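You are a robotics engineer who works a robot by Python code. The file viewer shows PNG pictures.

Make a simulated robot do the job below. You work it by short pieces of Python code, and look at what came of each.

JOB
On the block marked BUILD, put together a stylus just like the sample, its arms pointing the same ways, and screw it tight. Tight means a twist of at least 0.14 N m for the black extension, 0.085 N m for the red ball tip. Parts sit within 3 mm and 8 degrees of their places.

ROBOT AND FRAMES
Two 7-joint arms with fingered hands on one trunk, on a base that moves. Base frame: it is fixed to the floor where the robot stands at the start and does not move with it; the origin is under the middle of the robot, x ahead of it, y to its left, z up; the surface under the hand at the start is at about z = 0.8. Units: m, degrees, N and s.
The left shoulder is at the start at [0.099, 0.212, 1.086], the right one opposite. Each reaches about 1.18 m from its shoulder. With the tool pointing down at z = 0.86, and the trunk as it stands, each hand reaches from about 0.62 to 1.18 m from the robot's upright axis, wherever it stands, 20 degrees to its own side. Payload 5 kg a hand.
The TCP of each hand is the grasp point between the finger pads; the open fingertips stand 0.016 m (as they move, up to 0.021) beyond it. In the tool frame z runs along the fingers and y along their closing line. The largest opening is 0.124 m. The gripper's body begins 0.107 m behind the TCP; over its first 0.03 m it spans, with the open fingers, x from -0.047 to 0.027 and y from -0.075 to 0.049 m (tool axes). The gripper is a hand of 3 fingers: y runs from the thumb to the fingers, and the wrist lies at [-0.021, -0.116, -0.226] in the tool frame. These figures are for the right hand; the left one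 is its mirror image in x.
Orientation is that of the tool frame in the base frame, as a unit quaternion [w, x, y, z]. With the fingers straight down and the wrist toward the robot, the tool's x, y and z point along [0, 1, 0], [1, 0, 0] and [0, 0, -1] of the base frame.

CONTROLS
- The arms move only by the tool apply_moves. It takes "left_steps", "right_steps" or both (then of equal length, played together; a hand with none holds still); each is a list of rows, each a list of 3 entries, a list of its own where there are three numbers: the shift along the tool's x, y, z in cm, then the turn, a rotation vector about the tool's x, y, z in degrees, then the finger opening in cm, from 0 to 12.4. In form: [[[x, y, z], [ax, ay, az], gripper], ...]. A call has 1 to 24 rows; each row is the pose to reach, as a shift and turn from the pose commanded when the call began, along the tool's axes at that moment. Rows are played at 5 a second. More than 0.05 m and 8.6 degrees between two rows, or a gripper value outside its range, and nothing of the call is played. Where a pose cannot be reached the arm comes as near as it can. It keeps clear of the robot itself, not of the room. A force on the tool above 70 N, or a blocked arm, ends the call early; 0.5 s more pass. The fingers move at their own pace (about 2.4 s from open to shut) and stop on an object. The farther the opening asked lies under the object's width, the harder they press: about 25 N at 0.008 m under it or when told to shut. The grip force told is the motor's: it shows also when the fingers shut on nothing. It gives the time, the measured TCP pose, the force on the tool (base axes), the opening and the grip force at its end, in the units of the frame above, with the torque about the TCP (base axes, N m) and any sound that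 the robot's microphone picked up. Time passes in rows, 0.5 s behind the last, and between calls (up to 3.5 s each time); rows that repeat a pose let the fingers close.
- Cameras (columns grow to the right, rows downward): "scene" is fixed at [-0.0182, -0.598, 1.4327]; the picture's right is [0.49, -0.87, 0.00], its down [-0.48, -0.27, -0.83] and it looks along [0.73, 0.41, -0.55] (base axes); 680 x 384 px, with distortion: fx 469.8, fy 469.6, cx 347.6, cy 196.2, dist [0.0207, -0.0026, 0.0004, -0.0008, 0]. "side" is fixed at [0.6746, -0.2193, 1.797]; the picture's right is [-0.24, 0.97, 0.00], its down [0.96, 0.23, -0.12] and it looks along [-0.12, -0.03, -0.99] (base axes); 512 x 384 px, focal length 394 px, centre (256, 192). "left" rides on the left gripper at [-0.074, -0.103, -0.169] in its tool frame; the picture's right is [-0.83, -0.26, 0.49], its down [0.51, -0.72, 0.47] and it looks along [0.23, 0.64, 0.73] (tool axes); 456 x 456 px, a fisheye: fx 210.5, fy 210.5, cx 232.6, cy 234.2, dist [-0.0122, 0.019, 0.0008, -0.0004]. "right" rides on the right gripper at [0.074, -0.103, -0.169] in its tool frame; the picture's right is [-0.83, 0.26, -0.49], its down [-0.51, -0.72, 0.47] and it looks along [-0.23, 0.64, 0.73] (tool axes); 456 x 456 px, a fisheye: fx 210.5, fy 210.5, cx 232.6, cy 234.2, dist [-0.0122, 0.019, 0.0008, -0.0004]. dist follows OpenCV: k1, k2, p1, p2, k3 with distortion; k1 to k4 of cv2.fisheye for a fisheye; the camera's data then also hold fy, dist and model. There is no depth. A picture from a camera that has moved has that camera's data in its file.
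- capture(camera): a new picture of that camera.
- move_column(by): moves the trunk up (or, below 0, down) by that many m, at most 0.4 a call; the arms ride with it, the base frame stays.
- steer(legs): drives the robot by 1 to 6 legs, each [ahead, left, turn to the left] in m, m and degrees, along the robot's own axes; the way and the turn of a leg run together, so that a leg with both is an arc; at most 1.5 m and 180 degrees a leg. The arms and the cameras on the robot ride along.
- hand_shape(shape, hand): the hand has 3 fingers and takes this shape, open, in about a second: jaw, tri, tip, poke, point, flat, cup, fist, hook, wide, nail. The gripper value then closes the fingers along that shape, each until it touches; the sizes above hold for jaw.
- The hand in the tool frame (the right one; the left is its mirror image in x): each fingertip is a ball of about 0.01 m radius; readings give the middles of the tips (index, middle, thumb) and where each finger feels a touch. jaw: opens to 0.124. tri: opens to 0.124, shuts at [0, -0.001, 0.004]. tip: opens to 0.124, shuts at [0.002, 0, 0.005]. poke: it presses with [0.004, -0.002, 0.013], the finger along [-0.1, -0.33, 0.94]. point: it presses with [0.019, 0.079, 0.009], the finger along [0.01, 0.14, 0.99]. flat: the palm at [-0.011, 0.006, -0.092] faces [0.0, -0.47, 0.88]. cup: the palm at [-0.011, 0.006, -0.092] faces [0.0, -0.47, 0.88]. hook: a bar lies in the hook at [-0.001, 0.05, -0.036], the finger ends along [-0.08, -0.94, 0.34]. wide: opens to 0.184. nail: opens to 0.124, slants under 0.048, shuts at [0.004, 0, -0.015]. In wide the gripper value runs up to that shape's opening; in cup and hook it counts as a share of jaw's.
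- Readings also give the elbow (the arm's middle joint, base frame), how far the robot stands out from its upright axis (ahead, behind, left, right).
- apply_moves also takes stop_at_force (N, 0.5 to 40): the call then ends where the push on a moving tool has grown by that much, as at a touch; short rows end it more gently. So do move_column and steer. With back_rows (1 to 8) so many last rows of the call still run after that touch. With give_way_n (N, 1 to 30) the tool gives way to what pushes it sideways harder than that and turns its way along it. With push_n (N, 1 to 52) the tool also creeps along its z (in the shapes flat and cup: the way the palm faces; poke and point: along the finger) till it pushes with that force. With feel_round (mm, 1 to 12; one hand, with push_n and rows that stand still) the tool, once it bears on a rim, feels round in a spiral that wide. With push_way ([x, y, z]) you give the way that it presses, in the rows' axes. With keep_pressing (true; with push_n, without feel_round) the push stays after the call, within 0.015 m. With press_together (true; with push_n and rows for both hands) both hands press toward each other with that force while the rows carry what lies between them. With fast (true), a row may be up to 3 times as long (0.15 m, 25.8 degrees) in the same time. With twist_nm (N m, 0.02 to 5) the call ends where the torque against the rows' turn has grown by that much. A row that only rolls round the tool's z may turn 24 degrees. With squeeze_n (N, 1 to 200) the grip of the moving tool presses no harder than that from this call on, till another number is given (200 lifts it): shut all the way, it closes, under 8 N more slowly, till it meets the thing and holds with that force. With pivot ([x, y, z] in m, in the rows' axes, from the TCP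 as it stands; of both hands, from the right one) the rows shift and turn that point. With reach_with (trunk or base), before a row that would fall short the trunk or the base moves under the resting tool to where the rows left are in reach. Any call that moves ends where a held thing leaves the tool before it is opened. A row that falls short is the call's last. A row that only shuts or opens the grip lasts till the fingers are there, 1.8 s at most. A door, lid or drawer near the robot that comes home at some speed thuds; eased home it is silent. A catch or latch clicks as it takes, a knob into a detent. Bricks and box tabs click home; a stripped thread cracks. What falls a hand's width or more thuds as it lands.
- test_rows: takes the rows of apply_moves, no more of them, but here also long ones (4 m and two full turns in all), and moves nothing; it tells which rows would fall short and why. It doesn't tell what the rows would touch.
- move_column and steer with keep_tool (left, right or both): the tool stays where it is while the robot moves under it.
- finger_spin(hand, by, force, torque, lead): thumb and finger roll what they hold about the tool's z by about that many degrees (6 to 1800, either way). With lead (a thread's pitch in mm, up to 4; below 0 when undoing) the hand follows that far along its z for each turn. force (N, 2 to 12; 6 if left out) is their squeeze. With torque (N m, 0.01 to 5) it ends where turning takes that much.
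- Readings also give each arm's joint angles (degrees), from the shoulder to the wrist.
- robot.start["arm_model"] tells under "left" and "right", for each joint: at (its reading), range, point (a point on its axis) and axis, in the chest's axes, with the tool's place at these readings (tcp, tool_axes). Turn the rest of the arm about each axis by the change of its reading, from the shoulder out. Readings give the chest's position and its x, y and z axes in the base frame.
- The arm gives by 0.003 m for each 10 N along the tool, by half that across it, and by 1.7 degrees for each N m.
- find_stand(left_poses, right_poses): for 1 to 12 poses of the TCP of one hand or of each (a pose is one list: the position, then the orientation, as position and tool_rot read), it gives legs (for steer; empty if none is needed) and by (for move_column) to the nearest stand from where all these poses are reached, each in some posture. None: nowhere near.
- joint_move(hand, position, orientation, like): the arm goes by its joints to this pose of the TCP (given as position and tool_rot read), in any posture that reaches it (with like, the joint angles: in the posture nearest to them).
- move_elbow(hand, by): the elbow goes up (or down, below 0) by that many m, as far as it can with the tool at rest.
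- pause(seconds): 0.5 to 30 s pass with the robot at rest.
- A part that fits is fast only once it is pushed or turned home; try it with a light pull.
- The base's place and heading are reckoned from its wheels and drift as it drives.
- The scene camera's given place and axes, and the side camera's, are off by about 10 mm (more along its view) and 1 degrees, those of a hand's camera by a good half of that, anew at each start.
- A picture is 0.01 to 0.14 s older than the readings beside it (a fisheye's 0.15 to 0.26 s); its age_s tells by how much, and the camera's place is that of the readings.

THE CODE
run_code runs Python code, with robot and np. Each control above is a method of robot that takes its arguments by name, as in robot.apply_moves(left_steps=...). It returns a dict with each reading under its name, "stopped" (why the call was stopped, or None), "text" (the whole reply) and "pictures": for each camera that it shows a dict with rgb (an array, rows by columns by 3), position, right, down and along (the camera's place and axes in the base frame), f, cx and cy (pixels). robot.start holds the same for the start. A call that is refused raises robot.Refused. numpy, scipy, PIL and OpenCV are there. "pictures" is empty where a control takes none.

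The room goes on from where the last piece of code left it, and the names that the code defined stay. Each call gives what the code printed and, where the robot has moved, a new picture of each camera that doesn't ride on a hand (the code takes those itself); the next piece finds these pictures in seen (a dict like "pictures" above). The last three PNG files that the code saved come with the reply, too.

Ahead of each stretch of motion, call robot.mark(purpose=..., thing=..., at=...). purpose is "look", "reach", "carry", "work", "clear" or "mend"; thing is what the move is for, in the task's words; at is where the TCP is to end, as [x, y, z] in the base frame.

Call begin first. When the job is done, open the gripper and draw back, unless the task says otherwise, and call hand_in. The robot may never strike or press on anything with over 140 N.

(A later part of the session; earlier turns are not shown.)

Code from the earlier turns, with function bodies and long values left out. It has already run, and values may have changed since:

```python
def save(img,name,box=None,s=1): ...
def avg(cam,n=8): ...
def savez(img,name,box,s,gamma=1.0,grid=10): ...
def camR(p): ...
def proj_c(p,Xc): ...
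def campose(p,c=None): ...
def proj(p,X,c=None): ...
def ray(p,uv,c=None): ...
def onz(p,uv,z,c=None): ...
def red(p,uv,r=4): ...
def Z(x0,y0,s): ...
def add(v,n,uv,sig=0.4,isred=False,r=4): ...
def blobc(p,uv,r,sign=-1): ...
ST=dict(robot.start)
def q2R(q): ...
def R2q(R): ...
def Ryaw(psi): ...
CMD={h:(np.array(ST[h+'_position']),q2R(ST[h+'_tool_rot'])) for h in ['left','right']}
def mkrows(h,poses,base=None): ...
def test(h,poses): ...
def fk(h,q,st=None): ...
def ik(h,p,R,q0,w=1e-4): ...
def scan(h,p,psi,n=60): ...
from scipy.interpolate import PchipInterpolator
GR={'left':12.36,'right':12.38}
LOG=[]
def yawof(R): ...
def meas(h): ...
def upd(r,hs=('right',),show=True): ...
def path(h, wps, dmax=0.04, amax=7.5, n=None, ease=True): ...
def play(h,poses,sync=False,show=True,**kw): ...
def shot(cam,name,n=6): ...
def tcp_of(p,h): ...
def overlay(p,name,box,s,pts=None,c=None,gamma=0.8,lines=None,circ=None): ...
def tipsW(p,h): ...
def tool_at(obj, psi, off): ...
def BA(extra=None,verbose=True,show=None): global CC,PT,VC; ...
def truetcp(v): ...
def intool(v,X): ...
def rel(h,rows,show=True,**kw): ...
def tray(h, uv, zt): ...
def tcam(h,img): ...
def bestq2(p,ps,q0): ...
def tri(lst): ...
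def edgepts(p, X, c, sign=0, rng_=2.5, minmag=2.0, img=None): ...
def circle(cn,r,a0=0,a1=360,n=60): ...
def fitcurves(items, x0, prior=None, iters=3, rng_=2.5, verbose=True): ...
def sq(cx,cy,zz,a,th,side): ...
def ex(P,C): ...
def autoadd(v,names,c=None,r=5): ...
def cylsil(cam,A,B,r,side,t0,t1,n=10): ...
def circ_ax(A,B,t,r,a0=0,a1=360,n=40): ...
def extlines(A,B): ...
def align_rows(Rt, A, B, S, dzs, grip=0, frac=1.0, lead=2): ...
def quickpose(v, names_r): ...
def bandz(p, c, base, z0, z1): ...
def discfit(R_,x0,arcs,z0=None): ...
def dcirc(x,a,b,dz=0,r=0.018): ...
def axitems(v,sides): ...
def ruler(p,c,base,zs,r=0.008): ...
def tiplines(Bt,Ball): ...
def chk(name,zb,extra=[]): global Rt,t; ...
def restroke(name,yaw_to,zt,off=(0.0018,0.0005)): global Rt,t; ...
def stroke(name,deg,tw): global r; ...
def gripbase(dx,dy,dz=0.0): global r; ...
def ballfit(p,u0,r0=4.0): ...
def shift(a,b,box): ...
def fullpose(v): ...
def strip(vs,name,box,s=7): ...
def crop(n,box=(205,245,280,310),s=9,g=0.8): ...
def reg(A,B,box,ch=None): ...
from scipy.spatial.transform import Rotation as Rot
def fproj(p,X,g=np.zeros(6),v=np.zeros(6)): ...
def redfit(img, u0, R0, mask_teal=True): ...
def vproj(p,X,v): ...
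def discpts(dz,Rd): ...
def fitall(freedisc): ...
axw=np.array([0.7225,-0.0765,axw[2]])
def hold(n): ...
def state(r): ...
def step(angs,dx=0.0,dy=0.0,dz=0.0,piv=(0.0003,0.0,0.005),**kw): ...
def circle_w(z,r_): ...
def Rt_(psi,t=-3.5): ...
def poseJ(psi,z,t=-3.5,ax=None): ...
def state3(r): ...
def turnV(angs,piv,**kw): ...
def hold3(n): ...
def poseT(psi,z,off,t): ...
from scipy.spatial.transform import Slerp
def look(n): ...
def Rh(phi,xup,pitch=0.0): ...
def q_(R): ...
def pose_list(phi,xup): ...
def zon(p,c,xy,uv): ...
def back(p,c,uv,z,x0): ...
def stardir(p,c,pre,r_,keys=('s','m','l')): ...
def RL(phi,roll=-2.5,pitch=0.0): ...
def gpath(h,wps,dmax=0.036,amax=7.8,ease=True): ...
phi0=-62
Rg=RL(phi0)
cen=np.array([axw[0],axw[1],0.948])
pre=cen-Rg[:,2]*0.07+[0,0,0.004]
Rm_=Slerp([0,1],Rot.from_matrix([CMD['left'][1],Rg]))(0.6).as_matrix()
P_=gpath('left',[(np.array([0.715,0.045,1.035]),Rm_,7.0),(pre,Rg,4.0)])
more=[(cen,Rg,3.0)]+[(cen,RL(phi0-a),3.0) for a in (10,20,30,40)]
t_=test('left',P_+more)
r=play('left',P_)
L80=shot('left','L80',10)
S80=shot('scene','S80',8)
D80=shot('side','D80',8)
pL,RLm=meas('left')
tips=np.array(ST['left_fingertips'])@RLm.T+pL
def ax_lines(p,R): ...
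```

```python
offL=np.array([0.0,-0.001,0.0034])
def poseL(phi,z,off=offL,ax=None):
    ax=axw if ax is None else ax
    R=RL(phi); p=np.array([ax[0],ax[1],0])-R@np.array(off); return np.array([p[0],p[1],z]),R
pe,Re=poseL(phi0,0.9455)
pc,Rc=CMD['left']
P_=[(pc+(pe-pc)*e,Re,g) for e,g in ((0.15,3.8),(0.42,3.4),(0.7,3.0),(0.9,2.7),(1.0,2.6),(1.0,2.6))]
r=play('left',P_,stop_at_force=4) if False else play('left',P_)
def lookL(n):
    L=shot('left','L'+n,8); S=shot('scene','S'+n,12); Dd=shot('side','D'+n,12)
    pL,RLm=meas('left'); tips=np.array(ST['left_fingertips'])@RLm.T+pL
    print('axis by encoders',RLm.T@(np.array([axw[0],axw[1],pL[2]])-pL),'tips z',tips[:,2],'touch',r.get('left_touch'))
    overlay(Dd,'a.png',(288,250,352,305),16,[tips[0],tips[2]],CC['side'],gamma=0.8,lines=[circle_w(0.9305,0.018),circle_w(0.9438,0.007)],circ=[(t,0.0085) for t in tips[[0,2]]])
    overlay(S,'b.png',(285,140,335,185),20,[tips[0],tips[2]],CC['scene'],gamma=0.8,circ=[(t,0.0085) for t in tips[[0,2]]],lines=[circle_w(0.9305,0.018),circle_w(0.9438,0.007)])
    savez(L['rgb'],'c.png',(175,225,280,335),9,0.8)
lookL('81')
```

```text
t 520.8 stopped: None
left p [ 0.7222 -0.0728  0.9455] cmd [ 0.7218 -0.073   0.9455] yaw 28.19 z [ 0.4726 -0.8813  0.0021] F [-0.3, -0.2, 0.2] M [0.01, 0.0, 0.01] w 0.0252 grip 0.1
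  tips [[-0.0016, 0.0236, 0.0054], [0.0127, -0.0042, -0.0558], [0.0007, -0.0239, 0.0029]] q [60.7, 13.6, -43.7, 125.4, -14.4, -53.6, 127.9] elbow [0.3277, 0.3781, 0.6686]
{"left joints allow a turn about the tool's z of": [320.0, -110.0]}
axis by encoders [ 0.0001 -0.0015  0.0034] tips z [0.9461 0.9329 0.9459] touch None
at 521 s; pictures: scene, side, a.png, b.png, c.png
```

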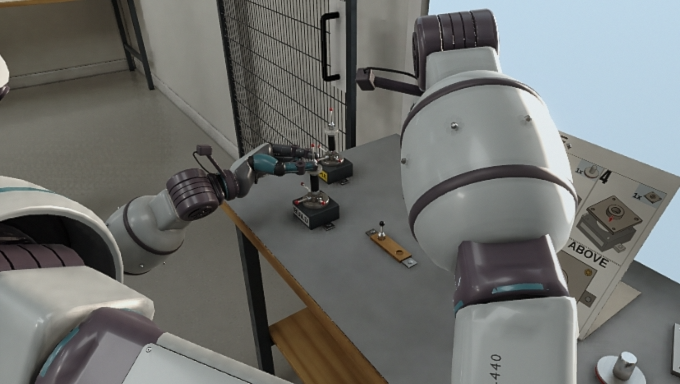

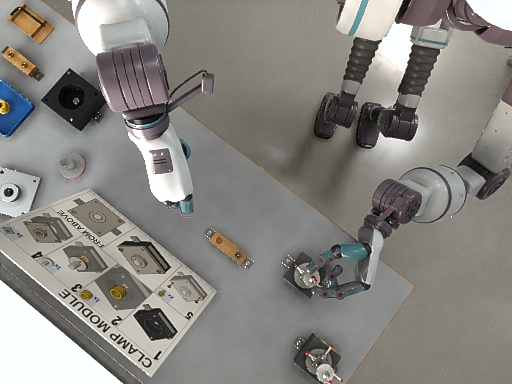

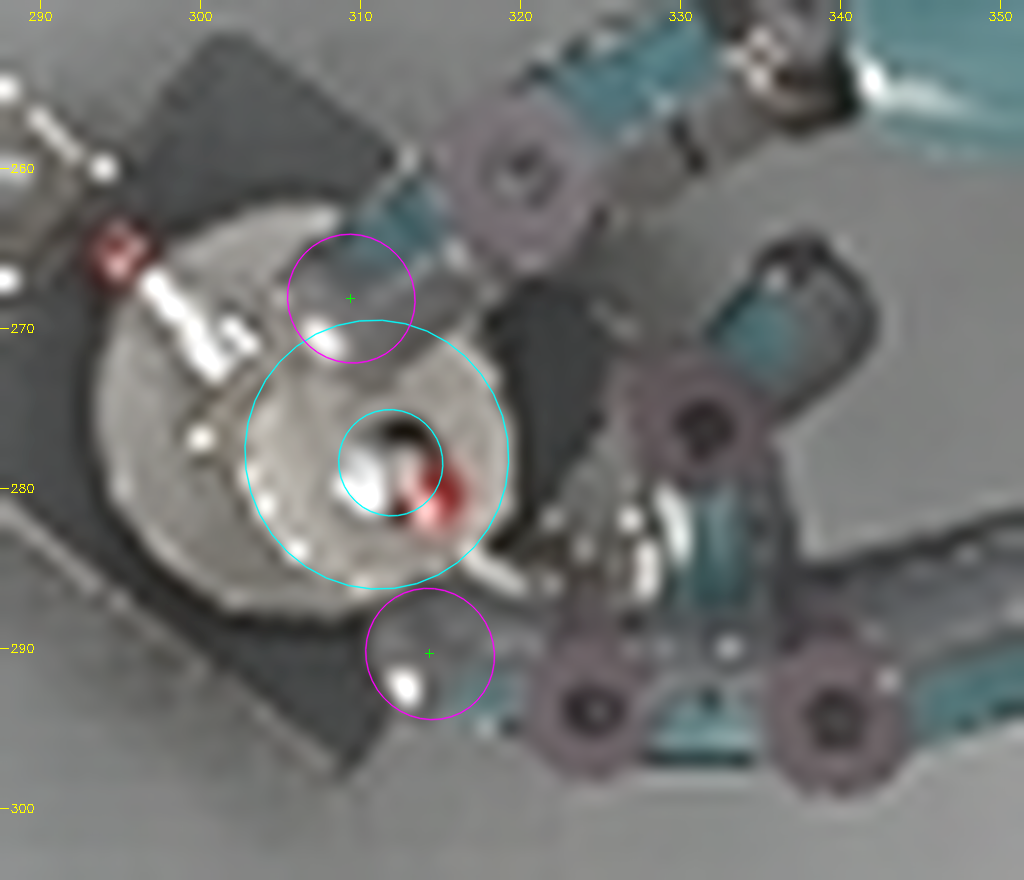

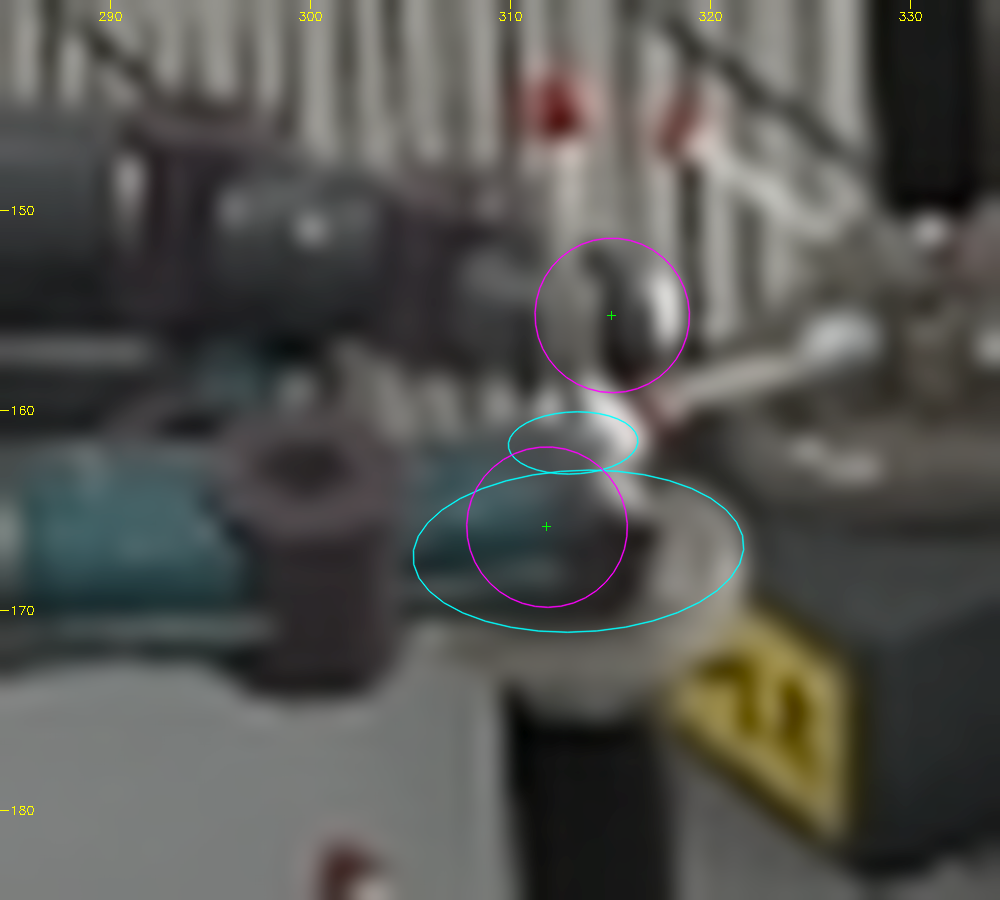

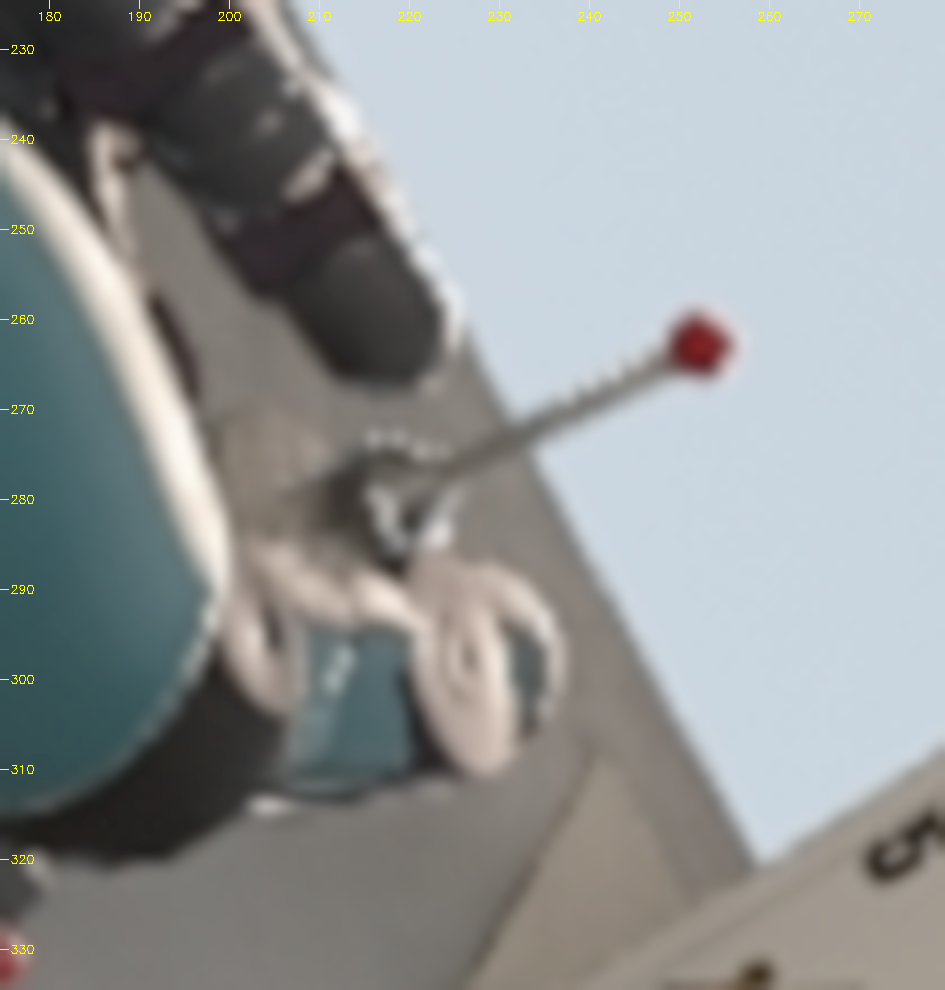

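```python
Rc=CMD['left'][1]; dn=Rc.T@np.array([0,0,-1.])
def state3L(r):
    R=q2R(r['left_tool_rot']); F=R.T@np.array(r.get('left_mean force') or r['left_ft_force'])
    print('pos',r['left_position'],'phi %.1f'%np.degrees(np.arctan2(R[1,2],R[0,2])),'Ftool',np.round(F,1),'M',r['left_moment'],'\n  centres',r['left_fingertips'],'\n  touch',r.get('left_touch'),'grip',r['left_finger_force'],'w',r['left_gripper_width'],'stopped',r['stopped'])
rows=[[[0,-0.04,0],[0,0,0],1.8]]*2+[[[float(v) for v in dn*0.08*i+np.array([0,-0.04,0])],[0,0,0],1.8] for i in range(1,12)]
r=rel('left',rows,stop_at_force=1.5,show=False); state3L(r)
if r['stopped']: CMD['left']=meas('left')
lookL('82')
```

```text
pos [0.7203, -0.0738, 0.9403] phi -61.8 Ftool [-0.7  0.8  1.2] M [-0.02, 0.04, -0.01] 
  centres [[-0.0024, 0.0193, 0.0051], [0.0133, -0.0033, -0.0569], [-0.0006, -0.0198, 0.0034]] 
  touch [None, None, [0.0087, -0.0196, 0.0026]] grip 0.1 w 0.0197 stopped stopped in row 12 (left hand): the force on the tool changed by as much as was asked; the commanded pose now lies on the row's line, as far along as the tool got
axis by encoders [-0.      0.0007  0.0034] tips z [0.9418 0.927  0.9418] touch [None, None, [0.0087, -0.0196, 0.0026]]
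at 524 s; pictures: scene, side, a.png, b.png, c.png
```

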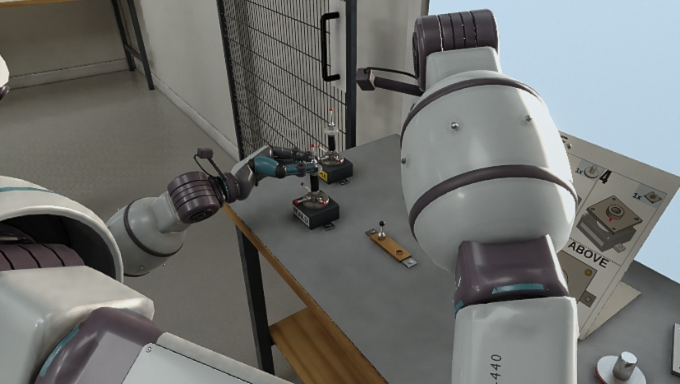

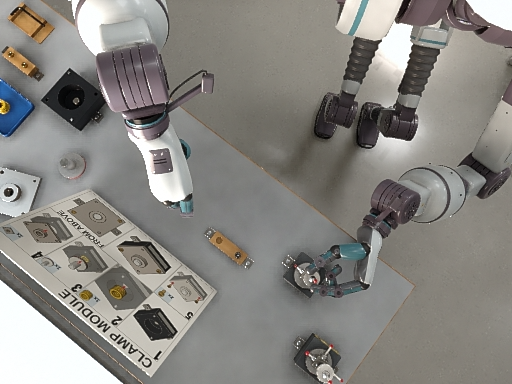

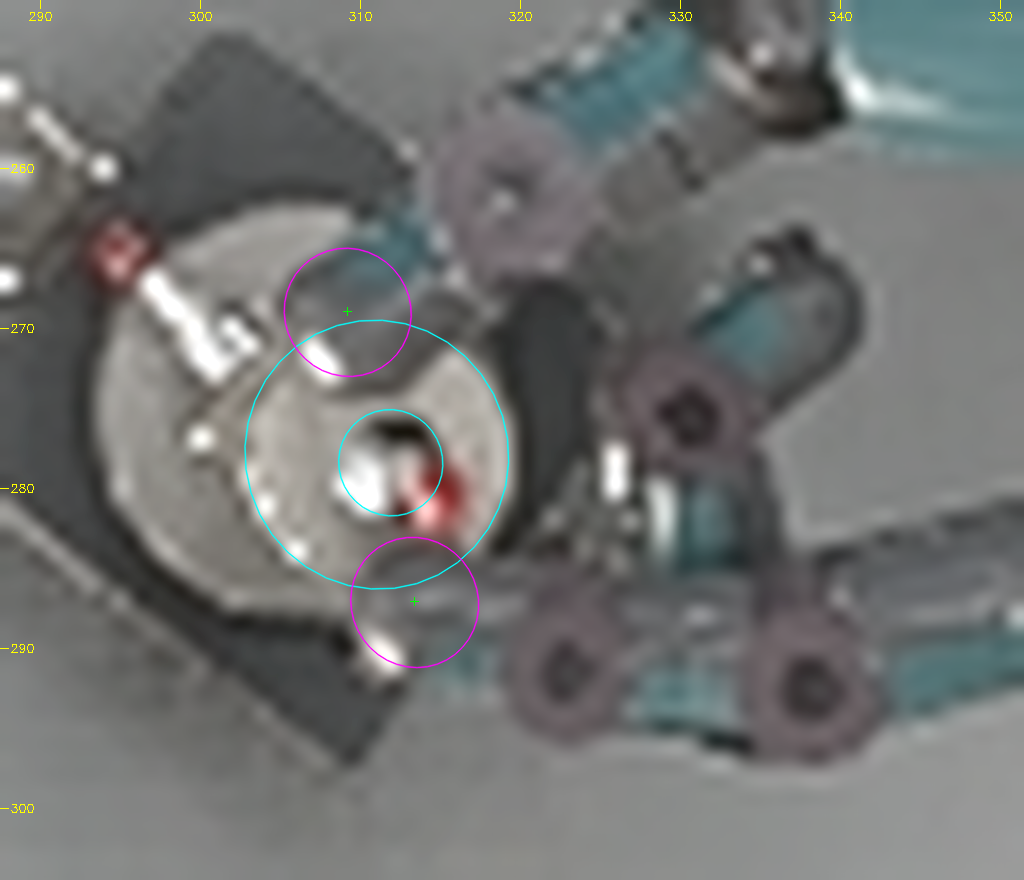

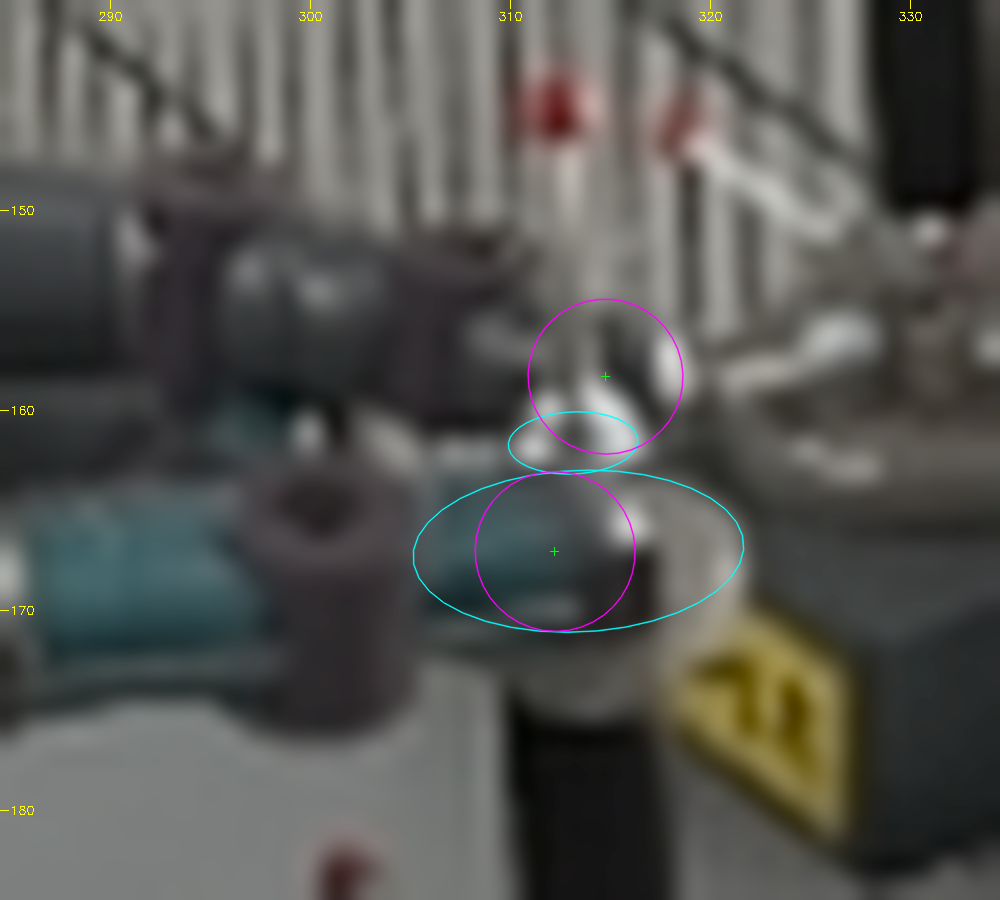

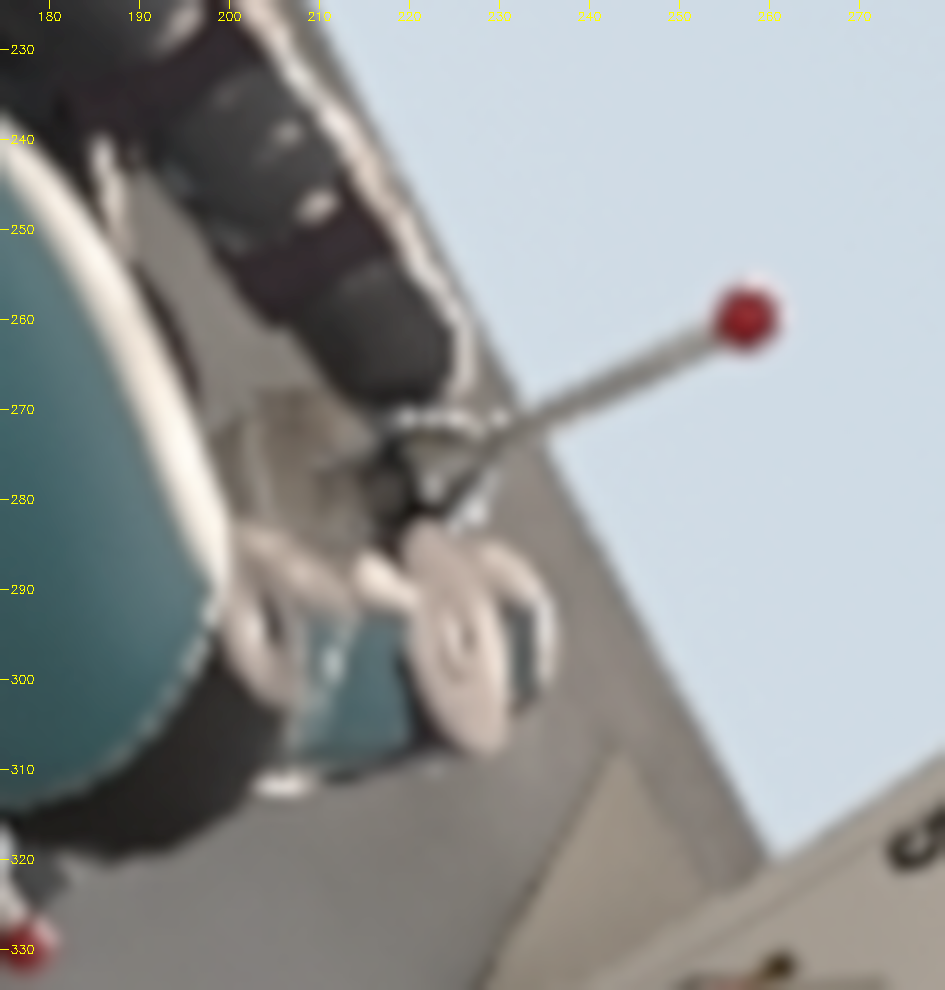

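```python
robot.mark(purpose='work',thing='red ball tip',at=[0.7203,-0.0740,0.941])
d=[-0.08,-0.06,0.0]
rows=[[d,[0,0,0],1.8]]+[[d,[0,0,0],0]]*4
r=rel('left',rows,squeeze_n=10,show=False); state3L(r)
def holdL(n):
    L=[];T=[];F=[]
    for i in range(n):
        r=robot.pause(seconds=0.5); L.append(r['left_moment']); F.append(r['left_mean force'])
        tc=r.get('left_touch')
        if tc and tc[0] and tc[2]: T.append([tc[0],tc[2]])
    upd(r,('left',),False); state3L(r)
    M=np.mean(L,0); Fm=np.mean(F,0); print('Mz',[l[2] for l in L],'mean M',np.round(M,3))
    if T:
        T=np.mean(T,0); R=q2R(r['left_tool_rot']); c=R@T.mean(0)
        print('touch mean',np.round(T,4).tolist(),'twist about touch middle %.3f'%(M-np.cross(c,Fm))[2])
    return r
r=holdL(2)
```

```text
pos [0.7226, -0.0735, 0.9399] phi -61.8 Ftool [-0.3  1.   0.8] M [-0.03, 0.02, 0.02] 
  centres [[-0.0037, 0.013, 0.0051], [0.0128, -0.0041, -0.0669], [-0.0006, -0.0171, 0.0039]] 
  touch [[-0.0032, 0.0061, 0.0043], None, [0.0017, -0.0095, 0.0027]] grip 3.8 w 0.0098 stopped None
pos [0.7226, -0.0735, 0.9399] phi -61.8 Ftool [-0.3  0.7  1. ] M [-0.03, 0.0, 0.01] 
  centres [[-0.0037, 0.013, 0.0051], [0.0124, -0.0038, -0.068], [-0.0006, -0.0171, 0.0039]] 
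  touch [[-0.0028, 0.0059, 0.0036], None, [0.0008, -0.0085, 0.0024]] grip 4.5 w 0.0097 stopped None
Mz [0.01, 0.01] mean M [-0.02  0.02  0.01]
touch mean [[-0.0027, 0.0058, 0.0036], [0.0008, -0.0089, 0.0026]] twist about touch middle 0.006
at 527 s; pictures: scene, side
```

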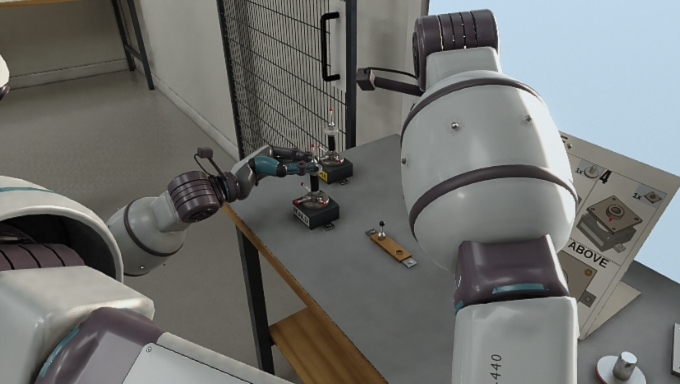

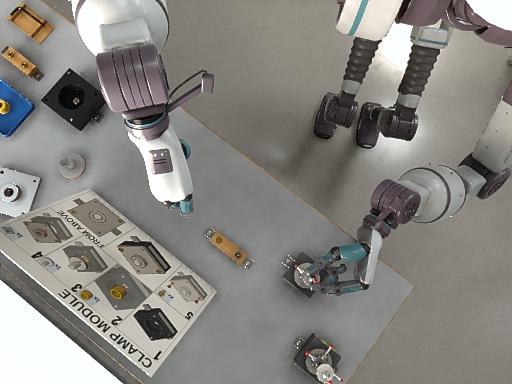

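```python
def turnL(angs,piv,back=0.0,up=0.0,**kw):
    p0_,R0_=CMD['left']; dn=R0_.T@np.array([0,0,-1.]); piv=np.array(piv); n=len(angs)
    rows=[]; 
    for i,a in enumerate(angs):
        s=min(1,(i+1)/3); sh=-dn*up*s+Rot.from_rotvec(dn*np.radians(a)).apply([0,0,-back*s])
        rows.append([[float(v) for v in sh],[float(v) for v in dn*a],0])
    t_=robot.test_rows(left_steps=rows)['text']
    assert 'every row is in reach' in t_, t_
    r=rel('left',rows,pivot=[float(v) for v in piv],show=False,**kw)
    R1_=R0_@Rot.from_rotvec(dn*np.radians(angs[-1])).as_matrix()
    CMD['left']=(p0_+R0_@(piv+np.array(rows[-1][0])/100)-R1_@piv,R1_)
    if r['stopped']: CMD['left']=meas('left')
    state3L(r); print(r['text'].split('chest axes')[1].split('\n',1)[1:])
    return r
r=turnL([0.5,2,5,9,13,17,21,25,28,30],(0,-0.001,0.002),back=0.10,up=0.08,twist_nm=0.11,squeeze_n=24)
if np.linalg.norm(r['left_ft_force'])<16: r=holdL(4)
lookL('83')
```

```text
pos [0.7227, -0.0734, 0.9407] phi -73.5 Ftool [-0.2  2.1  0.6] M [0.0, 0.05, 0.0] 
  centres [[-0.0024, 0.0112, 0.0049], [0.0132, -0.0022, -0.0704], [-0.0006, -0.0149, 0.0031]] 
  touch [[-0.0038, 0.0053, 0.0045], None, [0.0003, -0.0078, 0.0053]] grip 24.0 w 0.0079 stopped stopped in row 7 (left hand): the torque grew by the amount asked; the commanded pose is now the measured one
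['stopped in row 7 (left hand): the torque grew by the amount asked; the commanded pose is now the measured one']
pos [0.7227, -0.0735, 0.9407] phi -73.3 Ftool [-0.2  2.4 -0.2] M [-0.02, 0.04, -0.04] 
  centres [[-0.0025, 0.0123, 0.005], [0.0132, -0.0022, -0.0704], [-0.0006, -0.0149, 0.0031]] 
  touch [[-0.0029, 0.005, 0.0038], None, [0.0001, -0.0087, 0.0044]] grip 24.1 w 0.0079 stopped None
Mz [0.06, -0.01, 0.0, -0.04] mean M [-0.01   0.058  0.002]
touch mean [[-0.0028, 0.0053, 0.0039], [0.0004, -0.0081, 0.0042]] twist about touch middle -0.005
axis by encoders [ 0.0001 -0.0011  0.0028] tips z [0.9425 0.9278 0.9421] touch [[-0.0029, 0.005, 0.0038], None, [0.0001, -0.0087, 0.0044]]
at 531 s; pictures: scene, side, a.png, b.png, c.png
```

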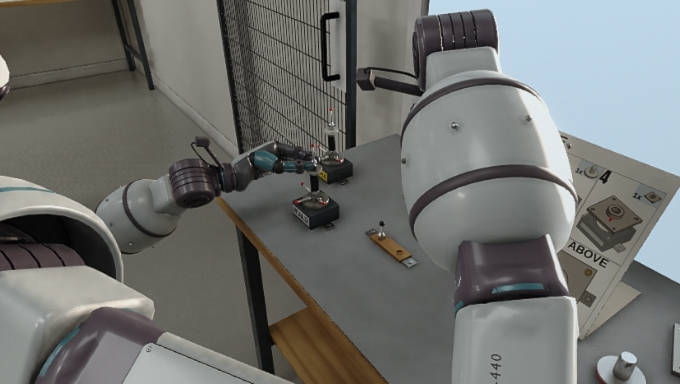

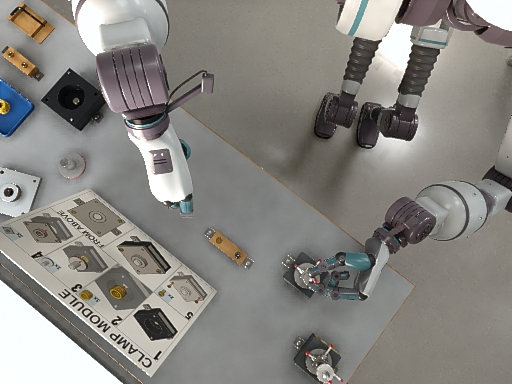

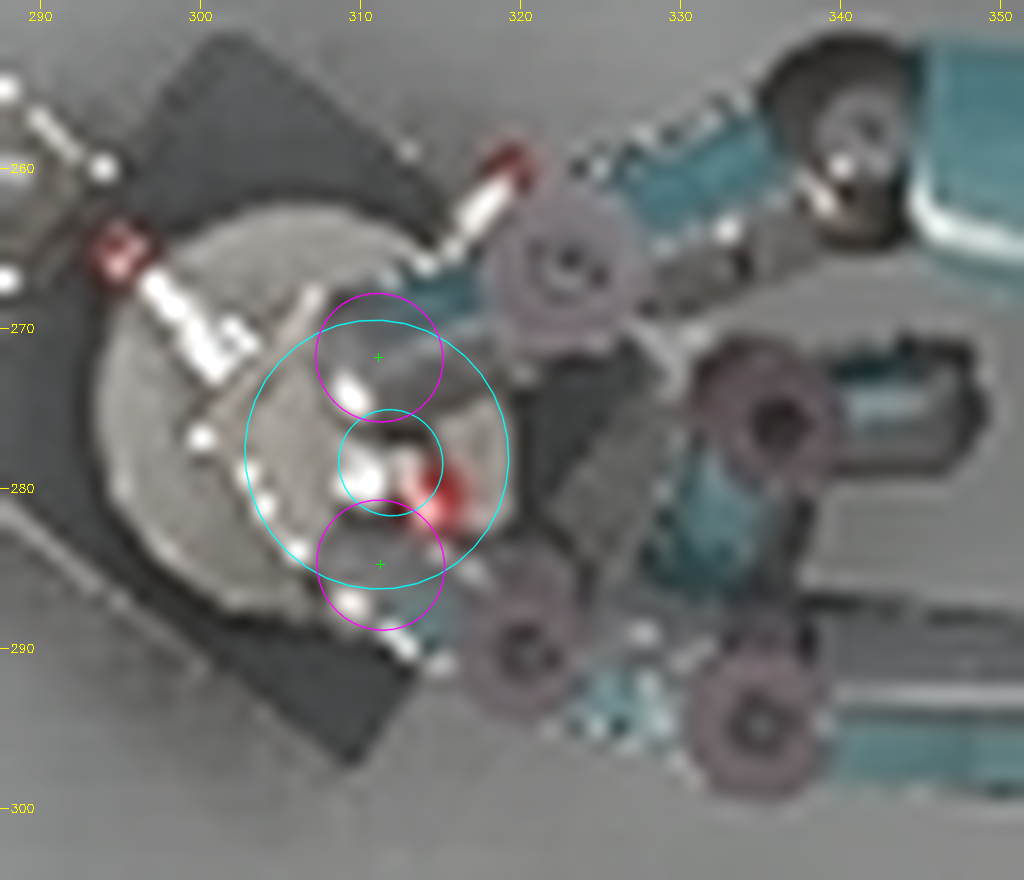

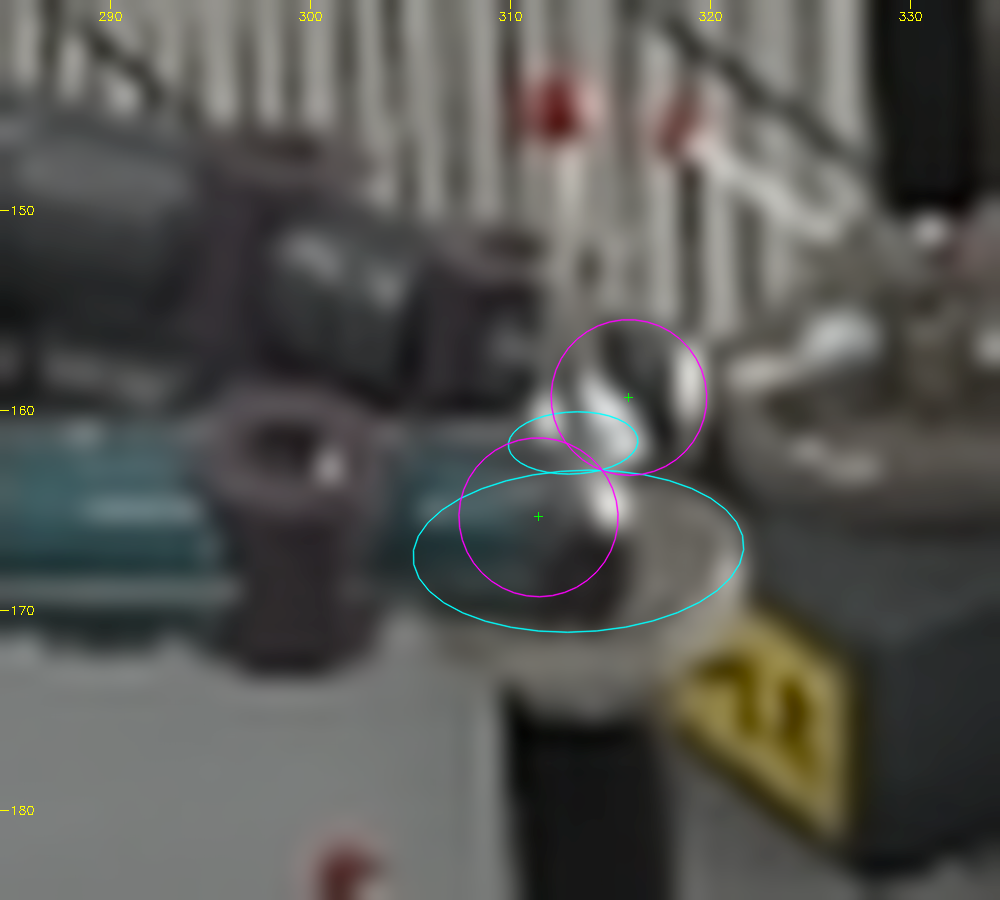

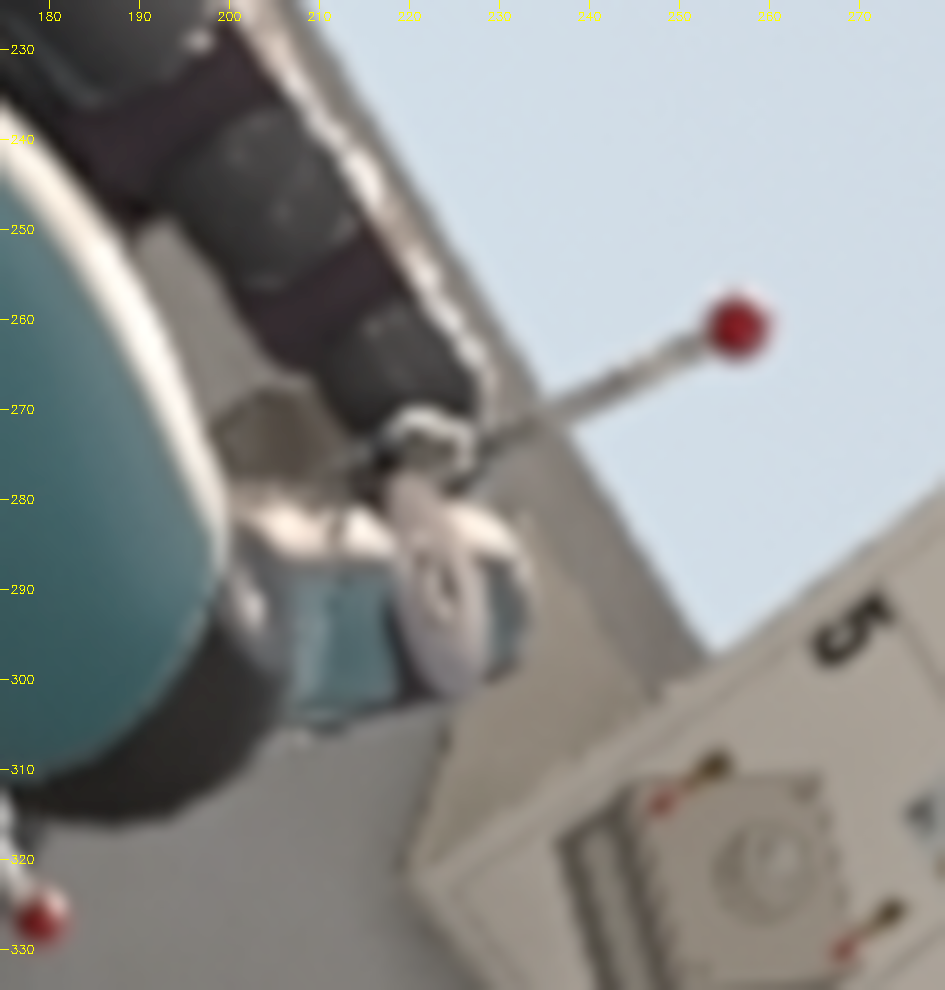

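```python
r=turnL([0.7,2.2,4.2,6.4,8.6,10.8,13,14.8,16],(0,-0.0014,0.0035),back=0.0,up=0.0,twist_nm=0.22)
if np.linalg.norm(r['left_ft_force'])<16: r=holdL(5)
```

```text
pos [0.724, -0.0768, 0.9408] phi -89.1 Ftool [-2.   3.6  4.3] M [-0.01, 0.06, 0.06] 
  centres [[-0.0031, 0.0112, 0.0053], [0.0126, -0.0025, -0.0708], [-0.0008, -0.0146, 0.0024]] 
  touch [[-0.0027, 0.0058, 0.0027], None, [-0.0006, -0.0081, 0.0018]] grip 24.6 w 0.0082 stopped None
[]
pos [0.724, -0.0768, 0.9407] phi -89.2 Ftool [-0.5  2.4  3.7] M [0.0, 0.02, 0.05] 
  centres [[-0.0031, 0.0112, 0.0053], [0.0126, -0.0025, -0.0708], [-0.0008, -0.0146, 0.0024]] 
  touch [[-0.0025, 0.0066, 0.0028], None, [-0.0008, -0.0076, 0.002]] grip 23.9 w 0.0082 stopped None
Mz [0.03, 0.02, 0.03, 0.03, 0.05] mean M [0.    0.038 0.032]
touch mean [[-0.0027, 0.0058, 0.0029], [-0.0009, -0.0081, 0.0018]] twist about touch middle 0.023
at 537 s; pictures: scene, side
```

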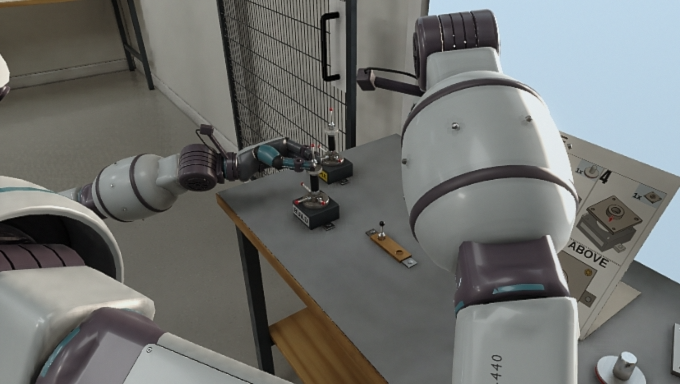

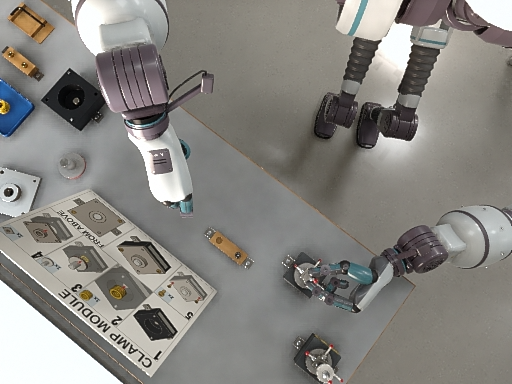

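```python
r=turnL([0.3,0.9,1.8,2.9,4.0,5.1,6.2,7.3,8.4,9.5,10.6,11.5,12],(0,-0.0012,0.0015),back=0.0,up=0.0,twist_nm=0.08)
if np.linalg.norm(r['left_ft_force'])<16: r=holdL(4)
```

```text
pos [0.7234, -0.0773, 0.9404] phi -92.3 Ftool [1.3 1.3 3.3] M [0.02, 0.0, -0.01] 
  centres [[-0.0031, 0.0112, 0.0053], [0.0126, -0.0025, -0.0708], [-0.0007, -0.0138, 0.0029]] 
  touch [[-0.0035, 0.0062, 0.0021], None, [-0.0019, -0.0066, 0.0005]] grip 24.4 w 0.0083 stopped stopped in row 6 (left hand): the torque grew by the amount asked; the commanded pose is now the measured one
['stopped in row 6 (left hand): the torque grew by the amount asked; the commanded pose is now the measured one']
pos [0.7233, -0.0775, 0.9405] phi -92.3 Ftool [0.  2.7 2.4] M [0.02, 0.06, 0.04] 
  centres [[-0.0031, 0.0112, 0.0053], [0.0126, -0.0025, -0.0708], [-0.0007, -0.0138, 0.0029]] 
  touch [[-0.0022, 0.006, 0.0034], None, [-0.0017, -0.0074, 0.0009]] grip 23.9 w 0.0083 stopped None
Mz [0.01, 0.02, 0.04, 0.04] mean M [0.005 0.05  0.028]
touch mean [[-0.0027, 0.0059, 0.0032], [-0.0012, -0.007, 0.0014]] twist about touch middle 0.020
at 541 s; pictures: scene, side
```

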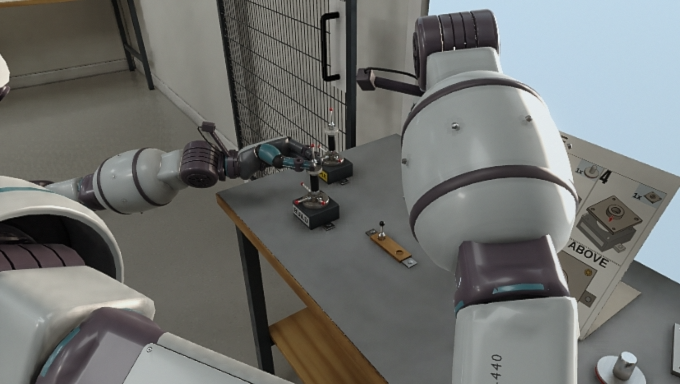

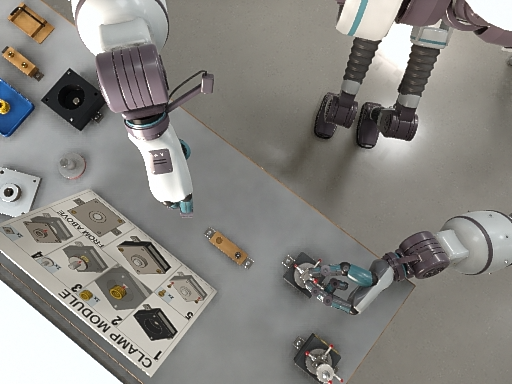

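```python
keys=set()
for l in LOG: keys|=set(l.keys())
print([k for k in keys if k not in robot.start])
for l in LOG:
    t=l.get('text','')
    for w in ('sound','crack','click','thud','heard','micro'):
        if w in t: print(l.get('clock'),w,[x for x in t.split('\n') if w in x])
for l in LOG:
    if l.get('stopped') or 'fingers rolled' in l: print(l.get('clock'),l.get('fingers rolled'),l.get('strokes'),l.get('stopped'))
free=[(l['clock'],l['left_moment'][2]) for l in LOG if 'left_moment' in l and l['clock']<515]
print('left Mz idle mean %.3f sd %.3f'%(np.mean([f[1] for f in free]),np.std([f[1] for f in free])))
print([(l['clock'],l['left_moment']) for l in LOG if 'left_moment' in l and l['clock']>515])
fr=[l['right_moment'][2] for l in LOG if 'right_moment' in l and l['right_finger_force']<0.5 and l['clock']>200]
print('right Mz free mean %.3f sd %.3f n %d'%(np.mean(fr),np.std(fr),len(fr)))
```

```text
['the right tool went since the first touch', 'fingers rolled', "left joints allow a turn about the tool's z of", 'stopped in row 6 (left hand)', 'stopped in row 7 (right hand)', 'stopped in row 7 (left hand)', 'stopped in row 11 (right hand)', 'left_touch', 'right hand out of reach, approached as far as the arm can', 'right_touch', "right joints allow a turn about the tool's z of", 'stopped in row 8 (right hand)', 'stopped in row 12 (right hand)', 'stopped in row 9 (right hand)', 'stopped in row 6 (right hand)', 'stopped in row 10 (right hand)', 'stopped in row 12 (left hand)', 'right_mean force', 'strokes', 'left_mean force']
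7.0 None None stopped in row 11 (right hand): the force on the tool changed by as much as was asked; the commanded pose now lies on the row's line, as far along as the tool got
21.2 None None stopped in row 10 (right hand): the force on the tool changed by as much as was asked; the commanded pose now lies on the row's line, as far along as the tool got
43.8 None None stopped in row 8 (right hand): the force on the tool changed by as much as was asked; the commanded pose now lies on the row's line, as far along as the tool got
154.1 1225.0 24 None
163.1 None None stopped in row 9 (right hand): the torque grew by the amount asked; the commanded pose is now the measured one
174.4 None None stopped in row 12 (right hand): the force on the tool changed by as much as was asked; the commanded pose now lies on the row's line, as far along as the tool got
186.0 None None stopped in row 7 (right hand): the force on the tool changed by as much as was asked; the commanded pose now lies on the row's line, as far along as the tool got
188.4 None None stopped in row 9 (right hand): the force on the tool changed by as much as was asked; the commanded pose now lies on the row's line, as far along as the tool got
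210.7 None None stopped in row 9 (right hand): the force on the tool changed by as much as was asked; the commanded pose now lies on the row's line, as far along as the tool got
259.3 901.0 20 None
283.1 118.0 4 the twist at the wrist rose to the torque asked for
367.0 362.0 11 None
398.6 103.0 4 the twist at the wrist rose to the torque asked for
425.4 368.0 11 None
490.3 None None stopped in row 6 (right hand): the held thing left the tool; the commanded pose is now the measured one
497.7 None None stopped in row 6 (right hand): the torque grew by the amount asked; the commanded pose is now the measured one
524.2 None None stopped in row 12 (left hand): the force on the tool changed by as much as was asked; the commanded pose now lies on the row's line, as far along as the tool got
528.9 None None stopped in row 7 (left hand): the torque grew by the amount asked; the commanded pose is now the measured one
538.8 None None stopped in row 6 (left hand): the torque grew by the amount asked; the commanded pose is now the measured one
left Mz idle mean 0.004 sd 0.021
[(515.6, [0.0, -0.02, 0.0]), (519.0, [0.0, 0.01, -0.02]), (520.8, [0.01, 0.0, 0.01]), (524.2, [-0.02, 0.04, -0.01]), (525.8, [-0.03, 0.02, 0.02]), (526.8, [-0.03, 0.0, 0.01]), (528.9, [0.0, 0.05, 0.0]), (530.9, [-0.02, 0.04, -0.04]), (534.3, [-0.01, 0.06, 0.06]), (536.8, [0.0, 0.02, 0.05]), (538.8, [0.02, 0.0, -0.01]), (540.9, [0.02, 0.06, 0.04])]
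right Mz free mean -0.001 sd 0.021 n 42
at 541 s; pictures: none, as the robot has not moved
```

```python
r=turnL([0.3,0.9,1.8,2.9,4.0,5.1,6.2,7.3,8.4],(0,-0.0008,0.001),back=0.0,up=0.0,twist_nm=0.09)
if np.linalg.norm(r['left_ft_force'])<16: r=holdL(3)
```

```text
pos [0.7224, -0.0794, 0.9409] phi -100.5 Ftool [-0.1  2.   5.9] M [0.01, 0.0, 0.02] 
  centres [[-0.0031, 0.0112, 0.0053], [0.0126, -0.0025, -0.0708], [-0.0008, -0.0134, 0.0027]] 
  touch [[-0.0027, 0.0056, 0.001], None, [-0.001, -0.0069, -0.0017]] grip 23.6 w 0.007 stopped None
[]
pos [0.7224, -0.0794, 0.9409] phi -100.5 Ftool [-0.2  1.   7.2] M [0.02, 0.07, 0.04] 
  centres [[-0.0031, 0.0112, 0.0053], [0.0126, -0.0025, -0.0708], [-0.0008, -0.0134, 0.0027]] 
  touch [[-0.0028, 0.0056, 0.0007], None, [-0.0012, -0.0065, -0.0014]] grip 23.9 w 0.007 stopped None
Mz [0.02, 0.0, 0.04] mean M [0.027 0.03  0.02 ]
touch mean [[-0.0028, 0.0059, 0.0012], [-0.0011, -0.0071, -0.0015]] twist about touch middle 0.017
at 545 s; pictures: scene, side
```

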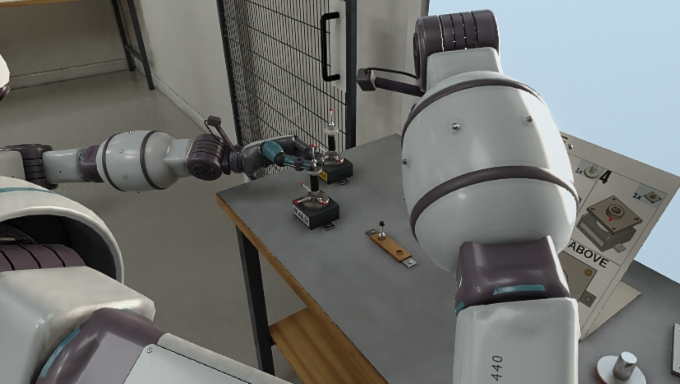

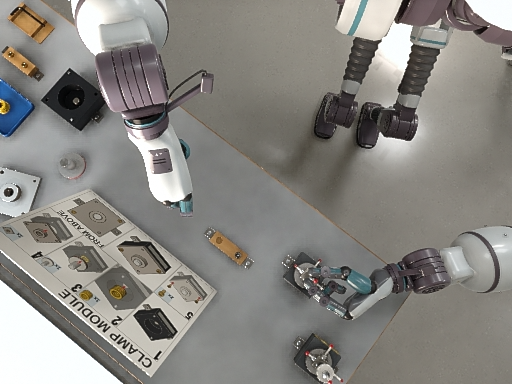

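```python
r=turnL([0.0,0.2,0.7,1.6,2.7,3.8,4.9,5.9,6.6,7.0],(0,-0.0006,-0.002),back=0.33,up=0.0,twist_nm=0.2)
r=holdL(4)
```

```text
pos [0.722, -0.0789, 0.9411] phi -107.8 Ftool [ 0.2  4.9 14.2] M [0.08, 0.03, 0.03] 
  centres [[-0.0031, 0.0112, 0.0053], [0.0126, -0.0025, -0.0708], [-0.0008, -0.0131, 0.003]] 
  touch [[-0.003, 0.0061, 0.0003], None, [-0.0002, -0.0077, 0.0]] grip 23.9 w 0.0068 stopped None
[]
pos [0.722, -0.0789, 0.941] phi -107.8 Ftool [-0.2  4.9 13.9] M [0.05, 0.06, 0.03] 
  centres [[-0.0031, 0.0112, 0.0053], [0.0126, -0.0025, -0.0708], [-0.0008, -0.0131, 0.003]] 
  touch [[-0.0029, 0.0069, -0.0005], None, [0.0005, -0.0069, 0.0001]] grip 24.1 w 0.0068 stopped None
Mz [0.01, 0.0, 0.04, 0.03] mean M [0.055 0.057 0.02 ]
touch mean [[-0.0027, 0.0064, -0.0001], [0.0001, -0.0068, 0.0001]] twist about touch middle 0.018
at 549 s; pictures: scene, side
```

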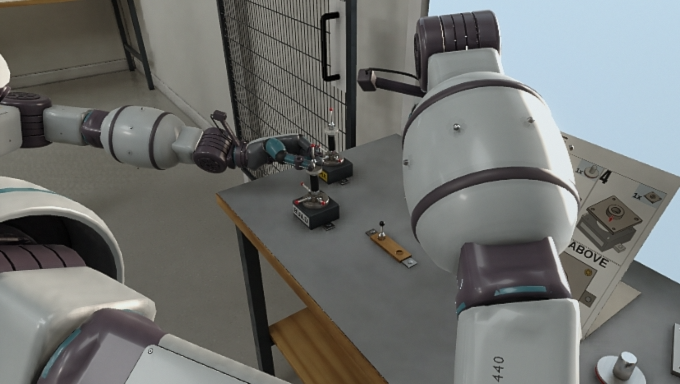

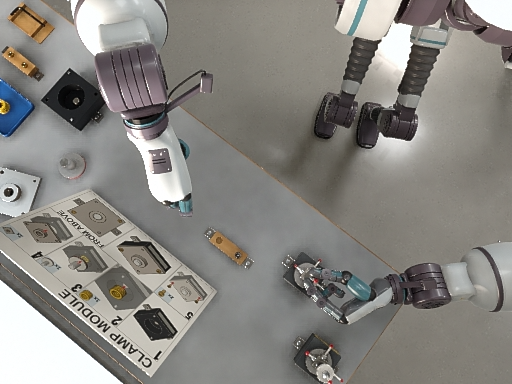

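```python
robot.mark(purpose='work',thing='red ball tip',at=[0.7225,-0.072,0.941])
r=rel('left',[[[0,0,0.05],[0,0,0],2.4]]*3,show=False); state3L(r)
pm,Rm=meas('left'); print('cmd',CMD['left'][0],'axis in tool',Rm.T@(np.array([axw[0],axw[1],pm[2]])-pm))
pc,Rc=CMD['left']; ph=np.degrees(np.arctan2(Rc[1,2],Rc[0,2])); offc=Rc.T@(np.array([axw[0],axw[1],pc[2]])-pc); print(ph,offc)
offN=np.array([0.0,-0.0012,0.0035])
P_=[]
for a in [0.5,2,5,9,13,17,21,25,28,30,31]:
    e=min(1,a/20); p,R=poseL(ph+a,0.9412,offc*(1-e)+offN*e); P_.append((p,R,2.4))
t_=test('left',P_); assert 'every row is in reach' in t_['text']
r=play('left',P_,twist_nm=0.06,show=False); state3L(r)
lookL('85')
```

```text
pos [0.7245, -0.074, 0.941] phi -107.6 Ftool [ 0.4 -0.3  0.3] M [0.0, 0.0, 0.03] 
  centres [[-0.0018, 0.0224, 0.0051], [0.0137, -0.0045, -0.0564], [0.0007, -0.0231, 0.0037]] 
  touch None grip 0.0 w 0.0256 stopped None
cmd [ 0.7241 -0.0748  0.9404] axis in tool [ 0.     -0.0011  0.003 ]
-107.69854403652369 [ 0.0001 -0.001   0.0021]
every row is in reach
left fingertips at the last pose, as now bent (base frame): [[0.745, -0.072, 0.943], [0.705, -0.017, 0.929], [0.701, -0.08, 0.942]]
pos [0.7232, -0.0739, 0.9411] phi -106.3 Ftool [-0.3 -0.4 -0.5] M [0.09, -0.02, -0.02] 
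  centres [[-0.0018, 0.0224, 0.0051], [0.0137, -0.0045, -0.0564], [0.0007, -0.0231, 0.0037]] 
  touch None grip 0.1 w 0.0256 stopped stopped in row 4 (left hand): the torque grew by the amount asked; the commanded pose is now the measured one
axis by encoders [-0.      0.0001  0.0027] tips z [0.942  0.9278 0.9413] touch None
at 553 s; pictures: scene, side, a.png, b.png, c.png
```

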